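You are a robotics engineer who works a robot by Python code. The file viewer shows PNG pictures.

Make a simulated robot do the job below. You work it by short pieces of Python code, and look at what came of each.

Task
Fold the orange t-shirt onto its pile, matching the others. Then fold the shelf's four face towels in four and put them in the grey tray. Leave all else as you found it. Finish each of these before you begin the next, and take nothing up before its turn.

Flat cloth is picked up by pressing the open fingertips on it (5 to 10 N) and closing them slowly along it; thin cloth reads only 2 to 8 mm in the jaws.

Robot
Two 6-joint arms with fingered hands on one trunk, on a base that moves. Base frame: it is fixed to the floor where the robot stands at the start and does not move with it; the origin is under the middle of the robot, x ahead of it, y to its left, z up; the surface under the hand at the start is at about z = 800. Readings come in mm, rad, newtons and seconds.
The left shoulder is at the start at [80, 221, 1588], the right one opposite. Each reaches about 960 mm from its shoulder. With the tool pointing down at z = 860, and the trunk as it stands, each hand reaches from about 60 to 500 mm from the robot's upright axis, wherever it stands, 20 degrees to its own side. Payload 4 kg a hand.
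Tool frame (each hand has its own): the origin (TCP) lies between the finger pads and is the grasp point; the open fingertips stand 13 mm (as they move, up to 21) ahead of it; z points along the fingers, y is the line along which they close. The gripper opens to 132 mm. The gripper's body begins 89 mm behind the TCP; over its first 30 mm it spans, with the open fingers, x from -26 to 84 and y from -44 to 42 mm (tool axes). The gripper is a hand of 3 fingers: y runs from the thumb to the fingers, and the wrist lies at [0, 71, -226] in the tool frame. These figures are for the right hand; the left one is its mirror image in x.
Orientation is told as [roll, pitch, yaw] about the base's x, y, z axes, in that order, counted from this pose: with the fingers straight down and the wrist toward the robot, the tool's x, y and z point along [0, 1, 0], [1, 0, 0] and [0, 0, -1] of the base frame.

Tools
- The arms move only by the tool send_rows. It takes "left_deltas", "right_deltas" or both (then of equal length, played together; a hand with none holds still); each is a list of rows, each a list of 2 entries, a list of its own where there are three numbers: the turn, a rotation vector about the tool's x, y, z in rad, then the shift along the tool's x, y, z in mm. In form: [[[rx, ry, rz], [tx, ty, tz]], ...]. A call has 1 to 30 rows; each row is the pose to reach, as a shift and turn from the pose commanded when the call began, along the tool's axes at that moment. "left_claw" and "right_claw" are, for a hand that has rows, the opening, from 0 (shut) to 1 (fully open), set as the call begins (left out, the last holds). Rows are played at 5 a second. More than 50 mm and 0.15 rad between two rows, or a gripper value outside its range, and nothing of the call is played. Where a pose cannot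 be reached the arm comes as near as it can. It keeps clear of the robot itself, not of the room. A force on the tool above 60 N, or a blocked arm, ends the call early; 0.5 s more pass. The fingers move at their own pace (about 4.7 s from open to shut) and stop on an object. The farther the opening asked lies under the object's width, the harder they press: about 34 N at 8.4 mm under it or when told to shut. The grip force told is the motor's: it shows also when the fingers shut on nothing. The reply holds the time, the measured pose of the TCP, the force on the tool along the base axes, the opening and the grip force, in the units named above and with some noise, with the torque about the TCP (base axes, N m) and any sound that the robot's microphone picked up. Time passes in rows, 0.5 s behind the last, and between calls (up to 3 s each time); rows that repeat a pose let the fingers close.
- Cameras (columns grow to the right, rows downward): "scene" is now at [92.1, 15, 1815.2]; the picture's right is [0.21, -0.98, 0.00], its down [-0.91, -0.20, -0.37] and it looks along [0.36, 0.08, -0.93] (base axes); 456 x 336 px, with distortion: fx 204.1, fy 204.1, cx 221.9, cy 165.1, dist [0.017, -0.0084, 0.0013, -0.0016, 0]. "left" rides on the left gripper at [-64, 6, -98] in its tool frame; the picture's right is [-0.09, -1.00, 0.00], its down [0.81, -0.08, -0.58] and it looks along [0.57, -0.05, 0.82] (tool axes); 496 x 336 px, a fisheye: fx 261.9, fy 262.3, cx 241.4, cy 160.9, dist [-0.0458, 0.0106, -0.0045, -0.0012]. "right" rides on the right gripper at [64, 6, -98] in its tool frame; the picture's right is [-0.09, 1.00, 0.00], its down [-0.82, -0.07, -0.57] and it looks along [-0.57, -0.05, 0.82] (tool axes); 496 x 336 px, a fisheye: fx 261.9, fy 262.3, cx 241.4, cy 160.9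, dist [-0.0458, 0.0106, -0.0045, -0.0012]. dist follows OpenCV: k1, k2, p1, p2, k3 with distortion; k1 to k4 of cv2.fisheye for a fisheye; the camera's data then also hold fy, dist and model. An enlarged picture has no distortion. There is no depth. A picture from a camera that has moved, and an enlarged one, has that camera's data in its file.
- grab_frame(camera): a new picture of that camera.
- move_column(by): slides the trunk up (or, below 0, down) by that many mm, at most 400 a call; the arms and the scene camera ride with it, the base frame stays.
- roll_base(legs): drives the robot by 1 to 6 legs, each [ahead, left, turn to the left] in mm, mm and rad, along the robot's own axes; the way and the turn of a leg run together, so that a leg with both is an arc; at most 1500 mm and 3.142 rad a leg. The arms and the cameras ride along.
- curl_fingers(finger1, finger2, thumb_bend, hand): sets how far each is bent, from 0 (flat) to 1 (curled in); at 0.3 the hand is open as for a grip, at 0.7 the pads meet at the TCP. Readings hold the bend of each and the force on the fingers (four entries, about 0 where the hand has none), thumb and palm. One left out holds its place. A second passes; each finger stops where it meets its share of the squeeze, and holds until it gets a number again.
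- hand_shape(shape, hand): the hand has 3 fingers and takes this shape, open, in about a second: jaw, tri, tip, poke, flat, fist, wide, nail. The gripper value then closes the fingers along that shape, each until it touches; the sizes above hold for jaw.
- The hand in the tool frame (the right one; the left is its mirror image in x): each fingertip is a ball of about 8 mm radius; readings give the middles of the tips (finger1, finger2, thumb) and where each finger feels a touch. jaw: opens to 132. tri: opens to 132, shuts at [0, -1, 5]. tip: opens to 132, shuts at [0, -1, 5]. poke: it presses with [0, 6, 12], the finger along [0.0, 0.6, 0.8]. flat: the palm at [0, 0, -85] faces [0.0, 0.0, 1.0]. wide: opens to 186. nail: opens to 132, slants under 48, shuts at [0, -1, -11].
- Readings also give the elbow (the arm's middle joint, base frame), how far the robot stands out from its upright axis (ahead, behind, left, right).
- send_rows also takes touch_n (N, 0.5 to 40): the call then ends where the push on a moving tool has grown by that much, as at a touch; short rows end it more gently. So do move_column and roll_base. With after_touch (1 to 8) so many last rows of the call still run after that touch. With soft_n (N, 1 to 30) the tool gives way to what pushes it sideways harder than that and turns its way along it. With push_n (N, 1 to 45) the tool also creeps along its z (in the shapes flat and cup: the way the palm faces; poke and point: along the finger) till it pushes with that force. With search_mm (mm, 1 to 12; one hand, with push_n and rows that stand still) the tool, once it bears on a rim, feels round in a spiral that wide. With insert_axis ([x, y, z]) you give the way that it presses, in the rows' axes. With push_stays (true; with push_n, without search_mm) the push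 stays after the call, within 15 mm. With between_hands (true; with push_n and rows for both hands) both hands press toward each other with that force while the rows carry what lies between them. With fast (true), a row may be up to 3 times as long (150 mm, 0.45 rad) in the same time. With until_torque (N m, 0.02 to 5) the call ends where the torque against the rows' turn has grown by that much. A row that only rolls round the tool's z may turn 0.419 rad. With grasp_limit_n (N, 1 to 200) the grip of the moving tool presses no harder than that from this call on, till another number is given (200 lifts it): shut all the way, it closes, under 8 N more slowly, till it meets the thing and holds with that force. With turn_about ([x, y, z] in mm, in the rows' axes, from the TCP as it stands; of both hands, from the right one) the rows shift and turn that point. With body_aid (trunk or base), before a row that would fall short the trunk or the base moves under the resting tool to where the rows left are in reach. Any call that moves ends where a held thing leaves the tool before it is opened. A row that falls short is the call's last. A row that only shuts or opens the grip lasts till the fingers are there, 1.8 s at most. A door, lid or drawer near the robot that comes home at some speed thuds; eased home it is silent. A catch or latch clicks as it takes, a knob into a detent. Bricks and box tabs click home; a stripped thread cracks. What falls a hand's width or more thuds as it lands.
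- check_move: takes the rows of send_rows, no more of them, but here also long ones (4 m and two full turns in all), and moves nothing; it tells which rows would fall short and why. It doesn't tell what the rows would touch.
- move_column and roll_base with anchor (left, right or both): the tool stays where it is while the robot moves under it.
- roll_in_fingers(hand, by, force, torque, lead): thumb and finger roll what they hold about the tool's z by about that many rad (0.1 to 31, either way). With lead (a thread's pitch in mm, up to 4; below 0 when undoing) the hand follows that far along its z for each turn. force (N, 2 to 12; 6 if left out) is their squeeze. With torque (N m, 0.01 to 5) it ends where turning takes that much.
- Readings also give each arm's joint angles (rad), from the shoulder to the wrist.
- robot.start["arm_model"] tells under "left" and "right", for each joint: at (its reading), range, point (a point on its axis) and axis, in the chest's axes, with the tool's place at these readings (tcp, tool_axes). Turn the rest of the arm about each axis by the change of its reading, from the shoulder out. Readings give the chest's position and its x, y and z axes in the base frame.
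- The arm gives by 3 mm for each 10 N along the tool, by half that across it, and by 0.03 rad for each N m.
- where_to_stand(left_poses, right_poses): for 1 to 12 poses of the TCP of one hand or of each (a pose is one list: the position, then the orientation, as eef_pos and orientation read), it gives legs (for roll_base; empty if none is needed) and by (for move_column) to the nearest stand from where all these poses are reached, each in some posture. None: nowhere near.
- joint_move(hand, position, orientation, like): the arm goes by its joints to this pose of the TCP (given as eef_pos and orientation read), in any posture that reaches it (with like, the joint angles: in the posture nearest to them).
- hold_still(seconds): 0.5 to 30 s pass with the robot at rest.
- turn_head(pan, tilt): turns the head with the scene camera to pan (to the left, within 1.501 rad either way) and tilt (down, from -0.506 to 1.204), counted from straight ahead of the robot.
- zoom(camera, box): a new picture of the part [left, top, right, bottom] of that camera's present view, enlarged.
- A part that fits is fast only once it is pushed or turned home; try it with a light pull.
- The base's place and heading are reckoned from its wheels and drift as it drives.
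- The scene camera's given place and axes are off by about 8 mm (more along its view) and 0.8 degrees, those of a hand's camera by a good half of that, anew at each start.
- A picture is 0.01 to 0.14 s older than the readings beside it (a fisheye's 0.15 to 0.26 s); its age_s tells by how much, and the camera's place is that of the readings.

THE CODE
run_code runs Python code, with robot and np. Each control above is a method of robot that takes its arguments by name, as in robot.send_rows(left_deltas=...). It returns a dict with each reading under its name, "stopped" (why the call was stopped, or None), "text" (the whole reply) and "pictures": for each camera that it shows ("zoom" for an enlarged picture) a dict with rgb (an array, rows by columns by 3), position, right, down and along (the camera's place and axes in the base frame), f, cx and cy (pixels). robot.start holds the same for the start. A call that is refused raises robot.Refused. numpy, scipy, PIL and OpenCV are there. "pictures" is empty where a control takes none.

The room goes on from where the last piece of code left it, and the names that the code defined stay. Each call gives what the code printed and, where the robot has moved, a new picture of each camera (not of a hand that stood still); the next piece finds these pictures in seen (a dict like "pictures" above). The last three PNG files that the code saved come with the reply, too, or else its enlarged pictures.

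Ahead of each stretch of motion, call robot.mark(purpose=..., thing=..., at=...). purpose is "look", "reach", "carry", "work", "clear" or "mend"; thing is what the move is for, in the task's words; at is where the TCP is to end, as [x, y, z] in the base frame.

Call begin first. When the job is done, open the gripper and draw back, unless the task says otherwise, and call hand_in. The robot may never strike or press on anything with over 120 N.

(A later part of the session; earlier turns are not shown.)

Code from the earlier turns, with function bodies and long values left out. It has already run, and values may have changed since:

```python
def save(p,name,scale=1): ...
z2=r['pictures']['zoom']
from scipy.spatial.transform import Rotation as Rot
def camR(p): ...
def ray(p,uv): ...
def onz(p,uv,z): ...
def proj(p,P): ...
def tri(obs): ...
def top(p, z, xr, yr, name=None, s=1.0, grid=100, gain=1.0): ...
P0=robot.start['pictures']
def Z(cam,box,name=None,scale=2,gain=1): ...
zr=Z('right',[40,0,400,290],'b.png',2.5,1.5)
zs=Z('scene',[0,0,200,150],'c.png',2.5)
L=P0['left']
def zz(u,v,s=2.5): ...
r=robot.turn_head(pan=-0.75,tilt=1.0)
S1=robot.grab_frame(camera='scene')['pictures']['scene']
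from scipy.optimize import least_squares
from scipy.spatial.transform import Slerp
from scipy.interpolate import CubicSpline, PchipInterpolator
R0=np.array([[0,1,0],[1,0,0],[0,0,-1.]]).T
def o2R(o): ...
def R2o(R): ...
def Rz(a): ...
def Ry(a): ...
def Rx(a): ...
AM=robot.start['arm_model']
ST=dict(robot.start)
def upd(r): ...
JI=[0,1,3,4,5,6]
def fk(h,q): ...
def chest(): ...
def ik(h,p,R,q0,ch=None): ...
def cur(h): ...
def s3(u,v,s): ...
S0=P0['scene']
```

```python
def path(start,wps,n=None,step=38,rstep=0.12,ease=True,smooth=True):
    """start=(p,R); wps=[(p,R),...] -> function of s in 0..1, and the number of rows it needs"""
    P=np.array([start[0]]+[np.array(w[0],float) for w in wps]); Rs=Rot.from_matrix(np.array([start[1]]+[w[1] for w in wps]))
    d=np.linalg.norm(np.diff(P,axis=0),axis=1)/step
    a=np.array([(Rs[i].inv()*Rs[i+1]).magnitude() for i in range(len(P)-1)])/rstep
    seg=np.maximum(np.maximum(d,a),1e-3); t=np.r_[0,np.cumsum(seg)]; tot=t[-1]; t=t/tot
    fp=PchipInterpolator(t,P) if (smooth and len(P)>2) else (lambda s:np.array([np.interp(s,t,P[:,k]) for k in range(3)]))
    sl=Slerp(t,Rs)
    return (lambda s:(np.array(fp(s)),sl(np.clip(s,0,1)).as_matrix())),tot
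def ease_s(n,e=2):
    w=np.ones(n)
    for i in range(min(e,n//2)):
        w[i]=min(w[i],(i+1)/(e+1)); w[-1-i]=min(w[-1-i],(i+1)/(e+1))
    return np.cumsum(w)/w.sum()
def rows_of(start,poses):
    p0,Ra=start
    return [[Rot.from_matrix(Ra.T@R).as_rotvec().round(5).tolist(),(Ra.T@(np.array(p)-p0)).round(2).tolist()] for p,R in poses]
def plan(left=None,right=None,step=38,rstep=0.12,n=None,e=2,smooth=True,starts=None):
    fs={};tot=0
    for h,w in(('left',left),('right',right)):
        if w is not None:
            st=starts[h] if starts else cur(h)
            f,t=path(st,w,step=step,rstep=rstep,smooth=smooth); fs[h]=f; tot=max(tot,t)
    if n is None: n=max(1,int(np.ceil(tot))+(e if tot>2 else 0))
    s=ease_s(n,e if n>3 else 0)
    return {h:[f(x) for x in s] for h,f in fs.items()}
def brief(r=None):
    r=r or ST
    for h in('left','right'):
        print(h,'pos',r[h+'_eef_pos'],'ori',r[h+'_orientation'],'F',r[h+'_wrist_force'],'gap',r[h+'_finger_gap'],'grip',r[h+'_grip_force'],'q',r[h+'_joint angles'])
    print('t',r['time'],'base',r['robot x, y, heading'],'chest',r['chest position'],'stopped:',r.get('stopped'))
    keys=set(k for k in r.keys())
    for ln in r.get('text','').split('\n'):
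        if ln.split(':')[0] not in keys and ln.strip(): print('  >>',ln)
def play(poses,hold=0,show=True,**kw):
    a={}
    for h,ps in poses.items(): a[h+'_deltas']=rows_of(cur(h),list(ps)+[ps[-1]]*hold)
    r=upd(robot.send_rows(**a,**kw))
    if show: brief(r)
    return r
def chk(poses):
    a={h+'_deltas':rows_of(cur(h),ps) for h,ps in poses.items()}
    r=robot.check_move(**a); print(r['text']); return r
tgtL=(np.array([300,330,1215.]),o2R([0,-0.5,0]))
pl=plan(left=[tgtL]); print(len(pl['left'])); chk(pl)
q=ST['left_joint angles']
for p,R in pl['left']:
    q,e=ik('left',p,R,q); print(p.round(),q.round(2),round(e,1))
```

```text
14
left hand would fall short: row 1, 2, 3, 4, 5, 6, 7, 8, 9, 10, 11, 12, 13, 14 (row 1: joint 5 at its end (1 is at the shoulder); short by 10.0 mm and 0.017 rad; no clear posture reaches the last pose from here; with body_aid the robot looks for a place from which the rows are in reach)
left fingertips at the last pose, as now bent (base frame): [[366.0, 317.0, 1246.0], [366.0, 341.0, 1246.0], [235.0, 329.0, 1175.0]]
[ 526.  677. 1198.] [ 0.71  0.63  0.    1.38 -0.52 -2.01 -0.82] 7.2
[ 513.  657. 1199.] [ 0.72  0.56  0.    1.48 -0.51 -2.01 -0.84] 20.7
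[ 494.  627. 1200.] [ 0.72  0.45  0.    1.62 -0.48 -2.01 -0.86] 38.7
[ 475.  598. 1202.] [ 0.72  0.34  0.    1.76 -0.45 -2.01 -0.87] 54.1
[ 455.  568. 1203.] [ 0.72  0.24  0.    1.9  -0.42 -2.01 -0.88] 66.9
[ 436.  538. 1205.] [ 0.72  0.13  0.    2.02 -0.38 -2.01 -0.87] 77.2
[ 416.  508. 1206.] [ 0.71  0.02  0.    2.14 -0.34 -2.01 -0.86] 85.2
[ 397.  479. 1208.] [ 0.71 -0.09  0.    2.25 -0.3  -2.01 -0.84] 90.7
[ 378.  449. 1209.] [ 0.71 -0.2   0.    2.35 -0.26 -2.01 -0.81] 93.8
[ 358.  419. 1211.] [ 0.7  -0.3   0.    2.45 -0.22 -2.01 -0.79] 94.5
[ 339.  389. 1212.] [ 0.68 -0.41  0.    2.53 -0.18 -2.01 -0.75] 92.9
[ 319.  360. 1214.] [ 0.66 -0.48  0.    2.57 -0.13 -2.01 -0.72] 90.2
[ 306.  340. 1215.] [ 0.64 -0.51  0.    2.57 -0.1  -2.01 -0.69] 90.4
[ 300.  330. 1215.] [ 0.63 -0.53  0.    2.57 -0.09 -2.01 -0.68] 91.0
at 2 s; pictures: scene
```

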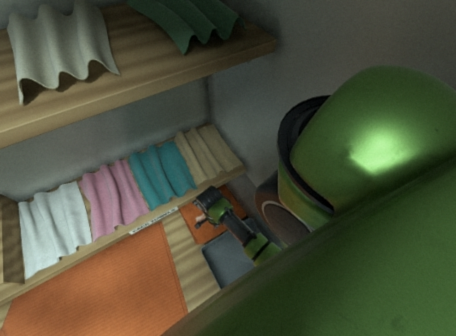

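```python
def sim(h,poses,q=None,ch=None,verbose=False):
    q=np.array(ST[h+'_joint angles'] if q is None else q); out=[]
    for p,R in poses:
        q,e=ik(h,p,R,q,ch); out.append((q,e))
        if verbose: print(np.round(p),q[JI].round(2),round(e,1))
    return out
w=[(np.array([450,600,1180.]),o2R([0.3,-0.75,-0.05])),(np.array([330,380,1030.]),o2R([0,-0.8,0]))]
pl=plan(left=w); sim('left',pl['left'],verbose=True); chk(pl)
I3=np.eye(3)
for yaw in (0,-1.57,1.57,-2.6,2.6):
  for tilt in (0,0.4):
    line=''
    for H in (1588,1450,1300):
        ok=[]
        for x in range(150,851,50):
            R=Ry(-tilt)@o2R([0,0,yaw])
            best=min(ik('right',[x,-250,812],R,[0,0,0,1.5,a,-1.3,b],(np.array([0,0,H]),I3))[1] for a,b in((0,yaw*0.9),(0,-yaw*0.9)))
            if best<1: ok.append(x)
        line+=f' H{H}:{(ok[0],ok[-1]) if ok else None}'
    print('yaw',yaw,'tilt',tilt,line)
```

```text
[ 525.  679. 1197.] [ 0.73  0.61  1.41 -0.5  -2.01 -0.82] 2.7
[ 508.  664. 1196.] [ 0.75  0.52  1.55 -0.43 -2.01 -0.82] 5.5
[ 485.  641. 1191.] [ 0.79  0.4   1.73 -0.32 -2.01 -0.81] 4.2
[ 464.  618. 1185.] [ 0.83  0.29  1.87 -0.21 -1.99 -0.79] 0.0
[ 445.  593. 1178.] [ 0.87  0.18  1.98 -0.12 -1.96 -0.78] 0.0
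[ 427.  568. 1169.] [ 0.88  0.11  2.05 -0.09 -1.97 -0.79] 0.0
[ 410.  543. 1156.] [ 0.88  0.03  2.1  -0.06 -1.97 -0.8 ] 0.0
[ 394.  517. 1141.] [ 0.89 -0.05  2.15 -0.04 -1.94 -0.82] 0.0
[ 379.  491. 1124.] [ 0.9  -0.14  2.18 -0.01 -1.91 -0.83] 0.0
[ 365.  464. 1103.] [ 0.9  -0.23  2.2   0.01 -1.85 -0.84] 0.0
[ 352.  436. 1081.] [ 0.89 -0.31  2.2   0.04 -1.79 -0.85] 0.0
[ 340.  409. 1056.] [ 0.88 -0.39  2.19  0.06 -1.71 -0.85] 0.0
[ 333.  390. 1039.] [ 0.87 -0.44  2.17  0.07 -1.65 -0.85] 0.0
[ 330.  380. 1030.] [ 0.86 -0.46  2.15  0.08 -1.62 -0.85] 0.0
left hand would fall short: row 2, 3, 13, 14 (row 2: joint 5 at its end (1 is at the shoulder); short by 23.0 mm and 0.07 rad; no clear posture reaches the last pose from here; it does with the base 100.0 mm ahead and 0.0 to the left; it does with the tool turned by [0.0, 0.262, 0.0] rad about the base axes; with body_aid the robot looks for a place from which the rows are in reach)
left fingertips at the last pose, as now bent (base frame): [[384.0, 367.0, 1080.0], [384.0, 391.0, 1080.0], [280.0, 380.0, 973.0]]
yaw 0 tilt 0  H1588:(150, 450) H1450:None H1300:None
yaw 0 tilt 0.4  H1588:(150, 550) H1450:(150, 650) H1300:(750, 750)
yaw -1.57 tilt 0  H1588:(150, 500) H1450:(150, 650) H1300:(550, 700)
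yaw -1.57 tilt 0.4  H1588:(150, 550) H1450:(200, 700) H1300:(250, 800)
yaw 1.57 tilt 0  H1588:(150, 500) H1450:(150, 650) H1300:(200, 700)
yaw 1.57 tilt 0.4  H1588:(200, 600) H1450:(200, 700) H1300:(200, 800)
yaw -2.6 tilt 0  H1588:(150, 600) H1450:(150, 700) H1300:(250, 800)
yaw -2.6 tilt 0.4  H1588:(250, 600) H1450:(250, 750) H1300:(250, 850)
yaw 2.6 tilt 0  H1588:(150, 600) H1450:(150, 700) H1300:(250, 800)
yaw 2.6 tilt 0.4  H1588:(200, 600) H1450:(150, 750) H1300:(250, 850)
at 2 s; pictures: scene
```

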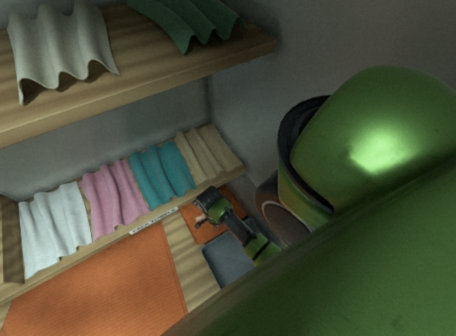

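```python
w=[(np.array([440,610,1130.]),o2R([0.25,-0.7,0.0]))]
w=[(np.array([495,655,1180.]),o2R([0.33,-0.55,-0.04]))]+w
pl=plan(left=w); o=sim('left',pl['left'],verbose=True); rr=chk(pl)
def arc_leg(dx,dy,dth):
    # body-frame displacement -> leg (constant twist)
    if abs(dth)<1e-6: return [dx,dy,0]
    a=np.sin(dth)/dth; b=(1-np.cos(dth))/dth
    v=np.linalg.solve(np.array([[a,-b],[b,a]]),[dx,dy]); return [float(v[0]),float(v[1]),float(dth)]
TH=-0.22
g=Rz(TH)@np.array([-200,400,0.]); print(g,arc_leg(g[0],g[1],TH))
```

```text
[ 527.  682. 1196.] [ 0.72  0.63  1.39 -0.5  -2.01 -0.81] 0.9
[ 516.  673. 1192.] [ 0.75  0.56  1.48 -0.44 -2.01 -0.8 ] 0.9
[ 498.  658. 1182.] [ 0.78  0.46  1.62 -0.34 -1.99 -0.79] 0.0
[ 480.  642. 1169.] [ 0.81  0.37  1.71 -0.27 -1.98 -0.78] 0.0
[ 460.  627. 1152.] [ 0.85  0.28  1.78 -0.21 -1.94 -0.77] 0.0
[ 447.  616. 1138.] [ 0.87  0.22  1.82 -0.16 -1.91 -0.77] 0.0
[ 440.  610. 1130.] [ 0.88  0.19  1.84 -0.14 -1.88 -0.77] 0.0
every row is in reach
left fingertips at the last pose, as now bent (base frame): [[500.0, 599.0, 1173.0], [496.0, 622.0, 1177.0], [384.0, 610.0, 1079.0]]
[-107.88764063  434.00490435    0.        ] [-155.1926818714466, 420.3853637428934, -0.22]
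at 2 s; pictures: scene
```

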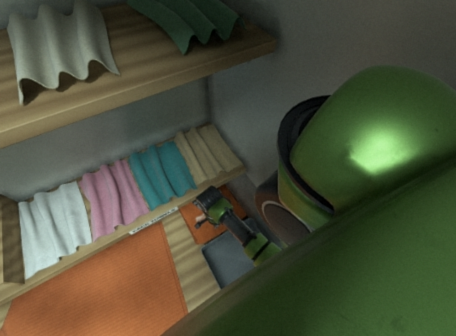

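```python
w=[(np.array([490,660,1197.]),o2R([0.3,-0.68,-0.04])),(np.array([425,615,1160.]),o2R([0.2,-0.85,0.0]))]
pl=plan(left=w); o=sim('left',pl['left']); rr=chk(pl)
if 'every row' in rr['text'] or max(e for q,e in o)<5:
    robot.mark(purpose='reach',thing='orange t-shirt',at=[425,615,1160])
    play(pl)
    robot.mark(purpose='reach',thing='orange t-shirt',at=[441,941,1160])
    r=upd(robot.roll_base(legs=[arc_leg(g[0],g[1],TH)])); brief(r)
    robot.mark(purpose='look',thing='orange t-shirt',at=ST['left_eef_pos'])
    r=upd(robot.turn_head(pan=0.0,tilt=1.05))
    S2=robot.grab_frame(camera='scene')['pictures']['scene']; save(S2,'a.png',2.8)
```

```text
every row is in reach
left fingertips at the last pose, as now bent (base frame): [[478.0, 603.0, 1212.0], [474.0, 627.0, 1215.0], [377.0, 615.0, 1102.0]]
left pos [423.9, 613.8, 1160.6] ori [0.204, -0.853, -0.005] F [0.2, 1.2, -0.4] gap 131.8 grip 0.0 q [1.002, 0.157, 0.0, 1.934, 0.04, -1.88, -0.846]
right pos [370.1, -220.2, 944.9] ori [-0.002, -0.499, 0.002] F [-0.1, 0.0, 0.0] gap 131.8 grip 0.1 q [0.0, -0.363, 0.0, 1.909, -0.002, -1.744, 0.0]
t 4.6 base [1.7, -2.8, -0.002] chest [1.7, 1.2, 1587.4] stopped: None
left pos [452.0, 913.1, 1160.0] ori [0.202, -0.854, -0.239] F [0.5, 0.8, -0.1] gap 131.8 grip 0.0 q [1.004, 0.157, 0.0, 1.932, 0.04, -1.88, -0.848]
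right pos [205.7, 114.0, 945.7] ori [-0.004, -0.499, -0.234] F [0.3, 0.0, 0.3] gap 131.8 grip 0.1 q [-0.002, -0.365, 0.0, 1.911, -0.002, -1.745, 0.002]
t 8.0 base [-101.1, 412.8, -0.237] chest [-100.9, 415.6, 1587.4] stopped: None
at 9 s; pictures: scene, right, left, a.png
```

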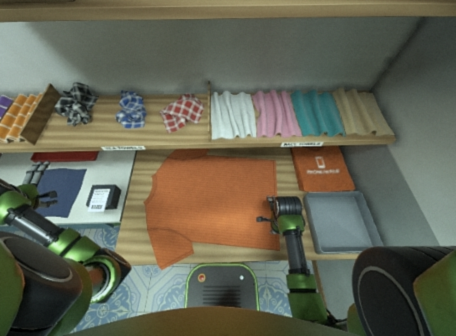

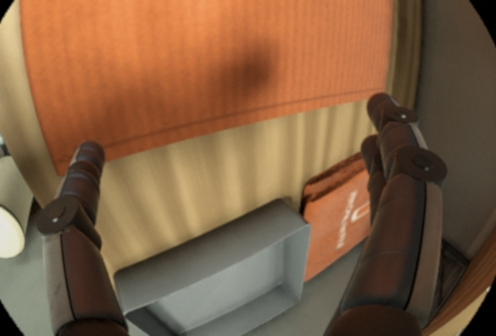

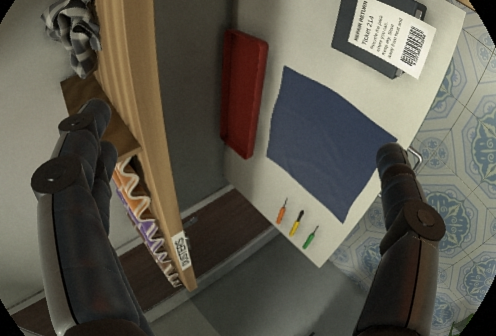

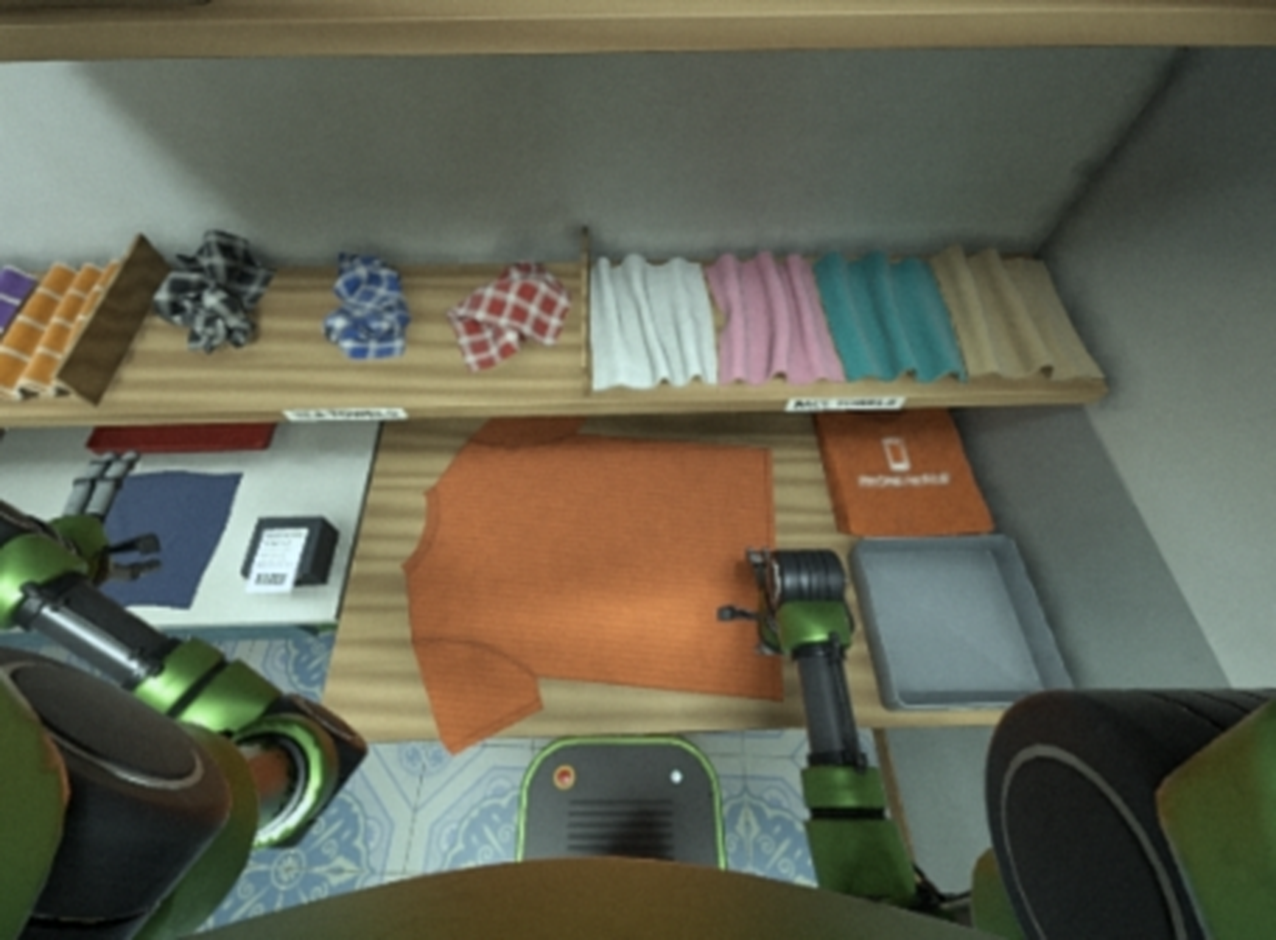

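```python
SE2=dict(seen)
for n,a,b in [('label L',(697,455),(787,402)),('label R',(830,505),(903,401)),('shelf R corner',(1100,585),(1105,382)),('div foot',(489,355),(588,395)),('div top front',(474,322),(586,365)),('tray corner',(775,633),(857,539)),('back corner',(1140,400),(1043,258)),('armpit',(392,614),(538,679)),('sleeve c',(386,640),(542,707)),('hem far',(752,490),(770,450)),('neck far',(400,392),(428,492)),('pile NL',(774,611),(840,532))]:
    X,e=tri([(S0,s3(*a,3)),(S2,s3(*b,2.8))]); print(n,X.round(),np.round(e,1),'uv',(Rz(-TH)@X).round())
zA=Z('scene',[130,135,300,280],'a.png',2.6)
zB=Z('scene',[270,130,400,265],'b.png',2.6)
zC=Z('scene',[200,75,400,155],'c.png',2.8)
```

```text
label L [ 410.   47. 1155.] [3.6 3.6] uv [ 390.  136. 1155.]
label R [ 377. -116. 1154.] [0.3 0.3] uv [ 394.  -31. 1154.]
shelf R corner [ 341. -410. 1162.] [3.7 3.7] uv [ 422. -326. 1162.]
div foot [ 478.  325. 1172.] [1.4 1.4] uv [ 396.  421. 1172.]
div top front [ 478.  324. 1238.] [1.5 1.5] uv [ 396.  421. 1238.]
tray corner [ 280. -116.  857.] [3.9 3.9] uv [298. -52. 857.]
back corner [ 576. -454. 1179.] [2.3 2.3] uv [ 661. -317. 1179.]
armpit [184. 487. 823.] [3.2 3.2] uv [ 73. 516. 823.]
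sleeve c [144. 490. 803.] [2.6 2.6] uv [ 33. 509. 803.]
hem far [519. -46. 819.] [1.5 1.5] uv [516.  69. 819.]
neck far [592. 648. 793.] [4.8 4.8] uv [436. 761. 793.]
pile NL [ 321. -117.  804.] [0.6 0.6] uv [339. -44. 804.]
at 9 s; pictures: a.png, b.png, c.png
```

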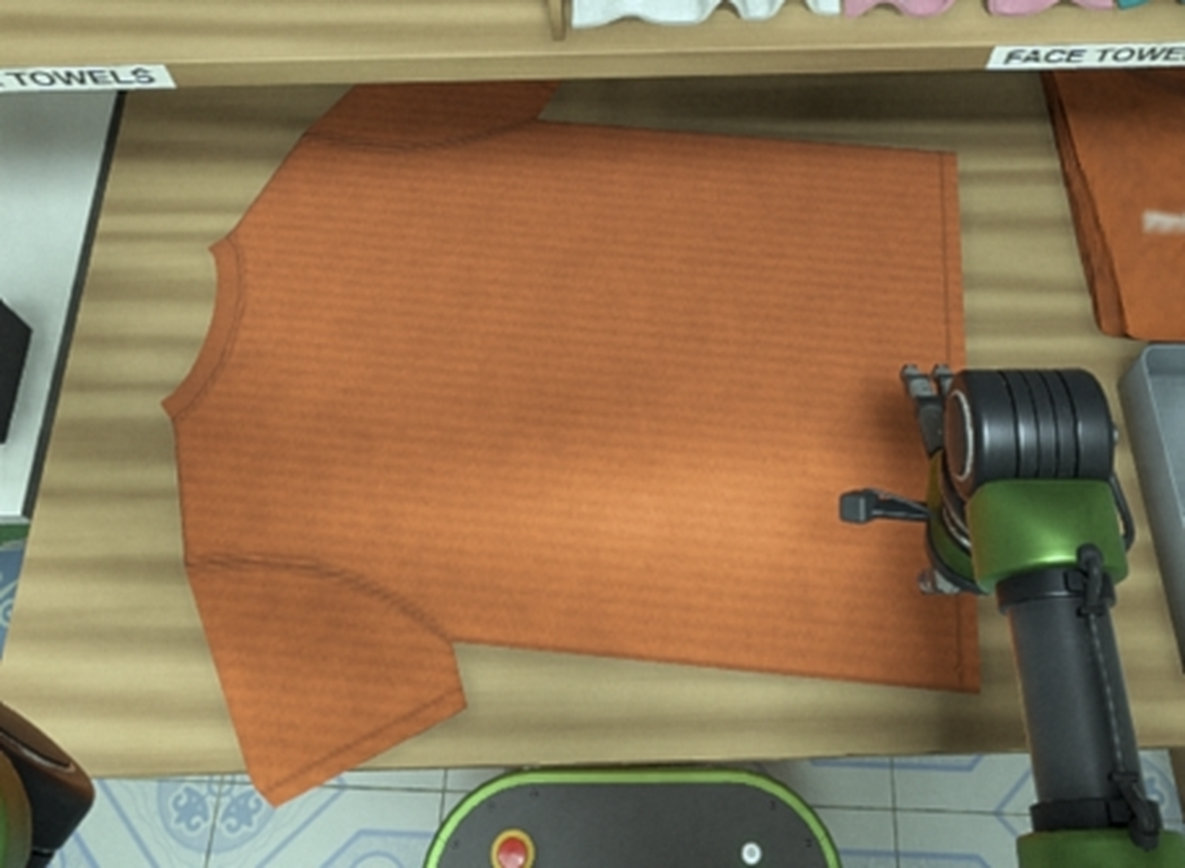

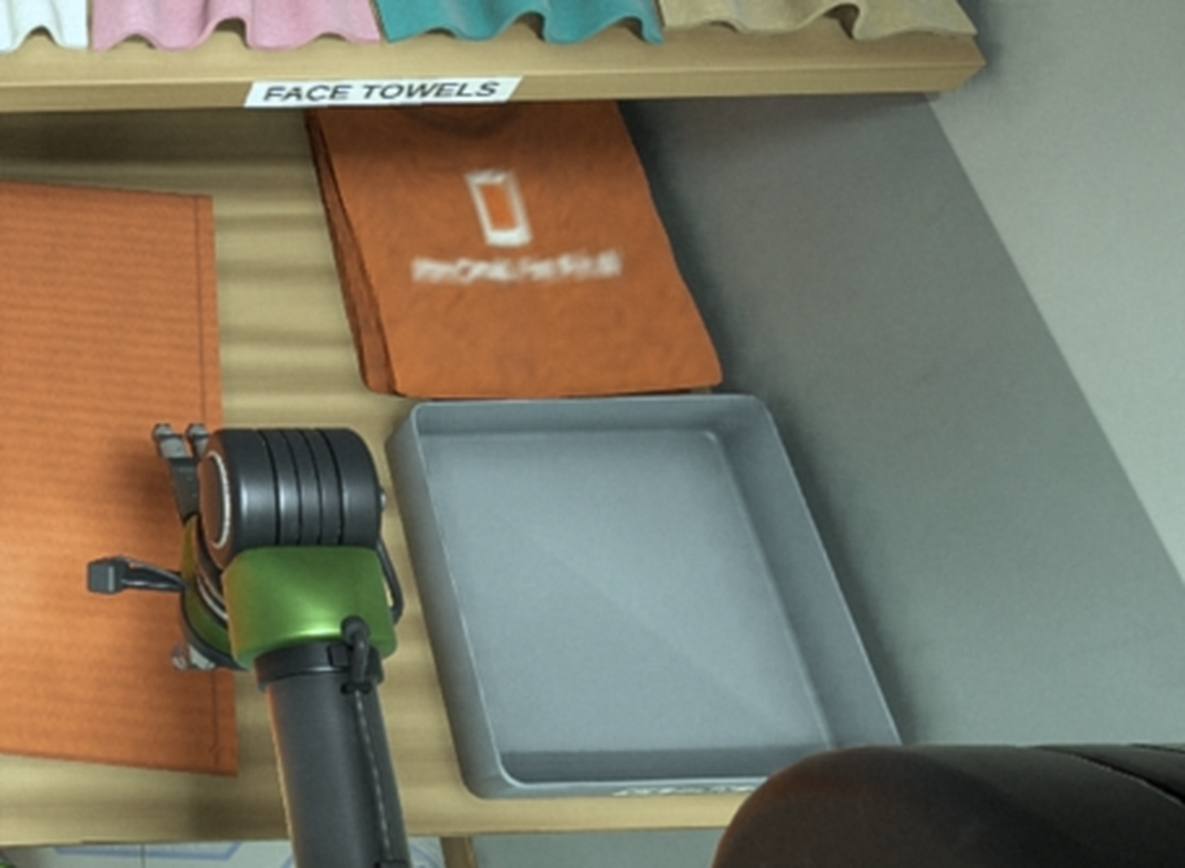

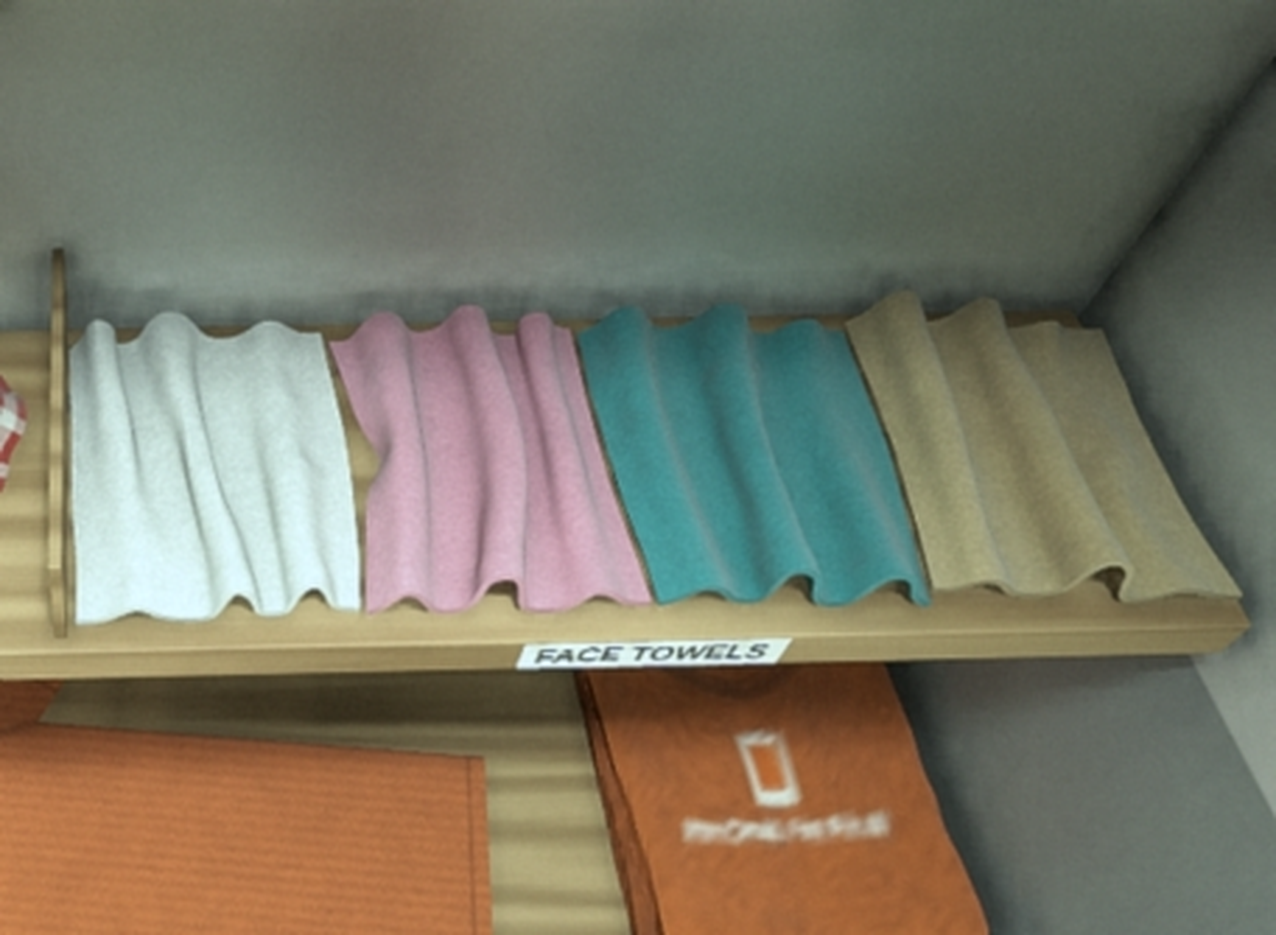

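```python
def pz(p,pts,z,s): return onz(p,[s3(u,v,s) for u,v in pts],z)
e=pz(zA,[(100,781),(1150,747)],800,2.6); print('table edge',e, np.arctan2(*(e[0]-e[1])[:2]))
e=pz(zC,[(0,650),(1245,627)],1170,2.8); print('shelf edge',e, np.arctan2(*(e[0]-e[1])[:2]))
e=pz(S2,[(0,403),(1105,390)],1170,2.8); print('shelf edge',e, np.arctan2(*(e[0]-e[1])[:2]))
TH=-0.215
def W(u,v=None,z=None):
    a=np.array(u,float) if v is None else np.array([u,v,z],float)
    return a@Rz(TH).T
def U(P): return np.asarray(P,float)@Rz(TH)
def camU(p):
    q=dict(p)
    for k in('position','right','down','along'): q[k]=U(p[k])
    return q
def topU(p,z,ur,vr,name=None,s=1.0,grid=50,gain=1.0): return top(camU(p),z,ur,vr,name,s,grid,gain)
names=['neck far','neck near','shoulder near','sleeve tip near','sleeve low near','armpit near','hem near','hem far','armpit far','shoulder far','table edge1','table edge2','table left']
pts=[(210,247),(162,403),(187,568),(273,806),(466,707),(453,641),(979,691),(956,154),(540,120),(305,133),(100,781),(1150,747),(28,522)]
SH={}
for n,X in zip(names,U(pz(zA,pts,803,2.6))): SH[n]=X; print(n,X.round())
for n,a,z in [('pile NL bottom',(368,388),803),('pile NL top',(397,393),835),('pile NR top',(722,382),835),('pile L far',(320,110),835),('pile R far',(617,103),835),('tray FL rim',(412,402),865),('tray FR rim',(760,396),865),('tray NL rim',(500,783),865),('tray NL foot',(468,795),800),('tray FL foot',(388,440),800),('tray in FR',(715,432),803)]:
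    print(n,U(pz(zB,[a],z,2.6))[0].round())
for n,a in [('w NL',(77,624)),('w NR',(360,610)),('w FL',(72,346)),('w FR',(323,333)),('p NL',(367,612)),('p NR',(650,604)),('p FL',(330,341)),('p FR',(573,329)),('t NL',(657,602)),('t NR',(928,604)),('t FL',(580,333)),('t FR',(845,330)),('k NL',(934,590)),('k NR',(1240,596)),('k FL',(847,322)),('k FR',(1103,330)),('shelf',(640,640)),('shelf R',(1249,627))]:
    print(n,U(pz(zC,[a],1173,2.8))[0].round())
topU(zr,835,(250,720),(-380,60),'a.png',2,50,1.4)
zr2=Z('right',[0,0,496,336],'b.png',2.2)
print(U([*ST['robot x, y, heading'][:2],0]))
```

```text
table edge [[156.56993307 764.13569624 800.        ]
 [ -4.94890256 -13.35792848 800.        ]] 0.20482951783916764
shelf edge [[ 477.54043759  364.74592627 1170.        ]
 [ 315.62371465 -391.27129022 1170.        ]] 0.21098334864351265
shelf edge [[ 656.47278073 1118.51699955 1170.        ]
 [ 320.42309468 -391.58169271 1170.        ]] 0.21896690517512427
neck far [437. 764. 803.]
neck near [285. 783. 803.]
shoulder near [145. 739. 803.]
sleeve tip near [-30. 647. 803.]
sleeve low near [ 36. 507. 803.]
armpit near [ 84. 520. 803.]
hem near [ 40. 111. 803.]
hem far [524.  56. 803.]
armpit far [571. 460. 803.]
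shoulder far [560. 690. 803.]
table edge1 [-10. 779. 803.]
table edge2 [ -2. -13. 803.]
table left [184. 876. 803.]
pile NL bottom [337. -47. 803.]
pile NL top [319. -56. 835.]
pile NR top [ 323. -322.  835.]
pile L far [596. -47. 835.]
pile R far [ 599. -320.  835.]
tray FL rim [299. -53. 865.]
tray FR rim [ 298. -326.  865.]
tray NL rim [ 23. -51. 865.]
tray NL foot [ 23. -55. 800.]
tray FL foot [292. -55. 800.]
tray in FR [ 292. -324.  803.]
w NL [ 405.  411. 1173.]
w NR [ 413.  235. 1173.]
w FL [ 651.  416. 1173.]
w FR [ 661.  236. 1173.]
p NL [ 411.  230. 1173.]
p NR [ 414.   53. 1173.]
p FL [ 653.  231. 1173.]
p FR [ 662.   55. 1173.]
t NL [ 416.   48. 1173.]
t NR [ 411. -121. 1173.]
t FL [ 658.   51. 1173.]
t FR [ 658. -140. 1173.]
k NL [ 422. -128. 1173.]
k NR [ 414. -319. 1173.]
k FL [ 666. -144. 1173.]
k FR [ 654. -326. 1173.]
shelf [ 387.   65. 1173.]
shelf R [ 390. -314. 1173.]
[-186.91849475  381.60739815    0.        ]
at 9 s; pictures: a.png, b.png
```

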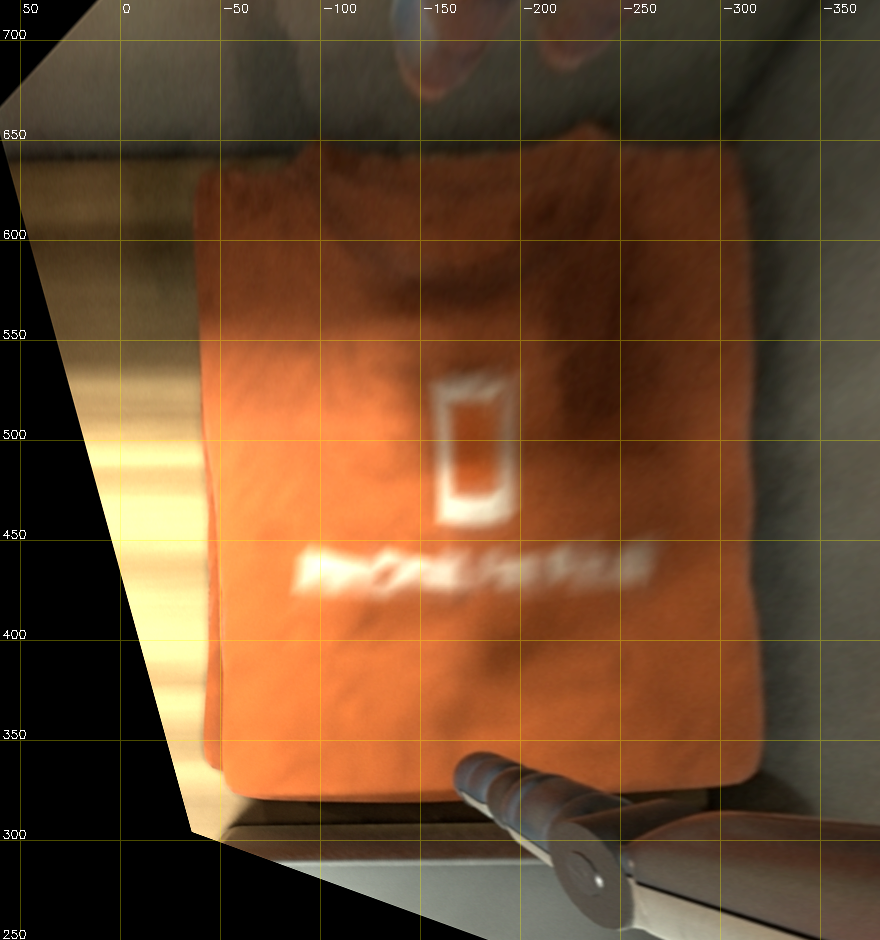

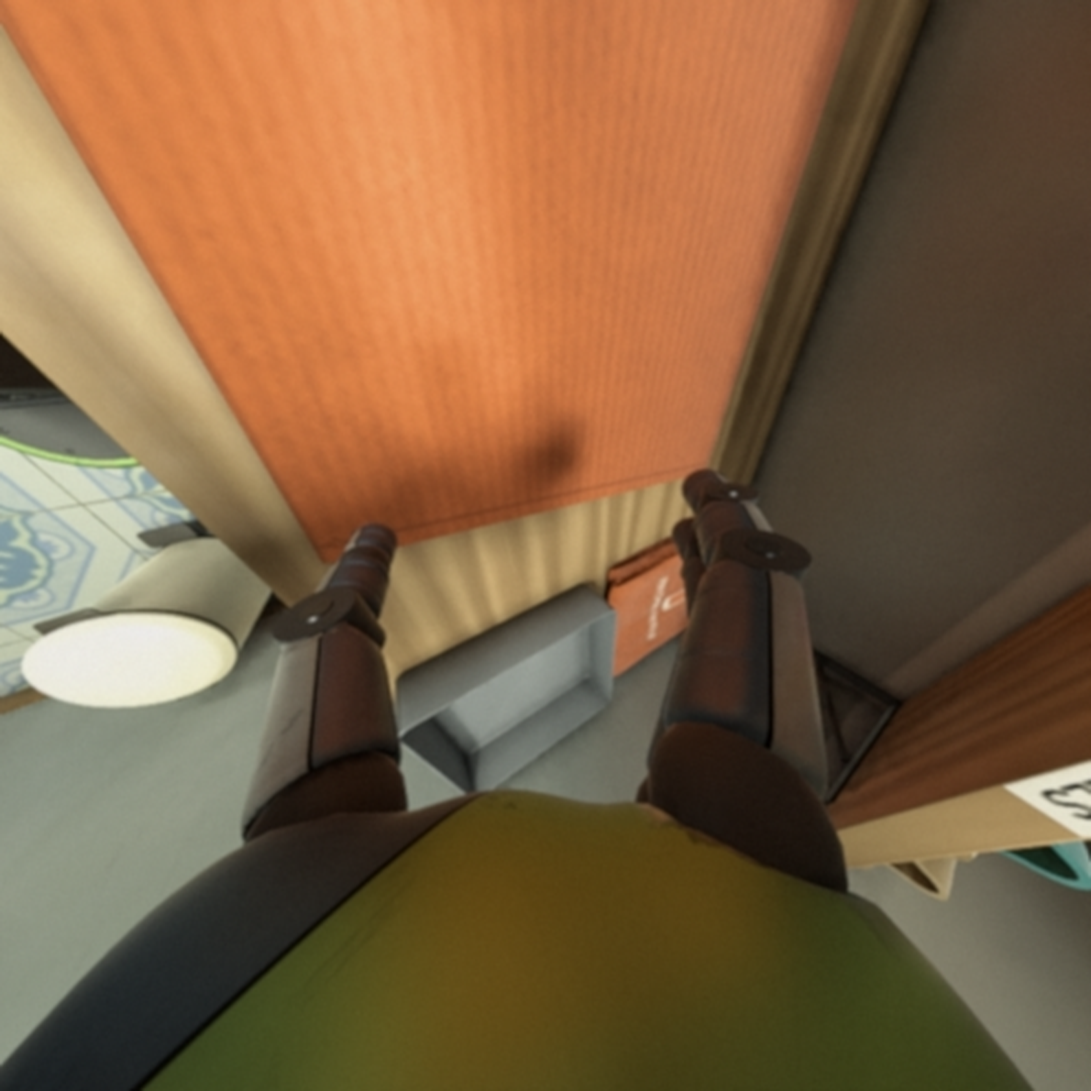

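```python
def onplaneU(p,pts,s,axis,val):
    q=camU(p); v=ray(q,[s3(a,b,s) for a,b in pts]); o=q['position']
    return o+v*((val-o[axis])/v[:,axis])[:,None]
print('wall/table line',onplaneU(zr2,[(930,0),(760,470)],2.2,2,800).round())
print('bracket on back wall',onplaneU(zr2,[(897,703),(815,650)],2.2,0,672).round())
print('bracket on shelf underside',onplaneU(zr2,[(897,703),(832,803)],2.2,2,1140).round())
print('shelf underside lines',onplaneU(zr2,[(1091,597),(900,705),(1091,765),(835,830)],2.2,2,1140).round())
print('bin',onplaneU(zr2,[(140,538),(200,522),(170,548),(270,595)],2.2,2,10).round(), onplaneU(zr2,[(130,660),(22,665),(237,655),(130,612),(130,706)],2.2,2,300).round())
print('tray',onplaneU(zr2,[(612,612),(610,705),(400,738)],2.2,2,865).round(),onplaneU(zr2,[(590,584),(397,680)],2.2,2,800).round())
print('hem',onplaneU(zr2,[(325,561)],2.2,2,803).round())
z=Z('right',[380,170,496,336],'a.png',2.2,2.0); zbr=z
z=Z('right',[270,110,380,290],'b.png',2.2,1.3); zp=z
z=Z('left',[0,0,330,336],'c.png',2.2,1.3)
```

```text
wall/table line [[683. 442. 800.]
 [706.   9. 800.]]
bracket on back wall [[ 672. -282. 1118.]
 [ 672. -277. 1012.]]
bracket on shelf underside [[ 811. -412. 1140.]
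 [ 510. -377. 1140.]]
shelf underside lines [[ 741.  -58. 1140.]
 [ 785. -388. 1140.]
 [ 429.  -14. 1140.]
 [ 437. -304. 1140.]]
bin [[-571.  -39.   10.]
 [-449.  -36.   10.]
 [-544.  -84.   10.]
 [-462. -324.   10.]] [[-566. -209.  300.]
 [-660. -139.  300.]
 [-441. -303.  300.]
 [-486. -102.  300.]
 [-654. -327.  300.]]
tray [[ 295.  -60.  865.]
 [ 306. -356.  865.]
 [  24.  -69.  865.]] [[307. -67. 800.]
 [ 25. -66. 800.]]
hem [[ 45. 110. 803.]]
at 9 s; pictures: a.png, b.png, c.png
```

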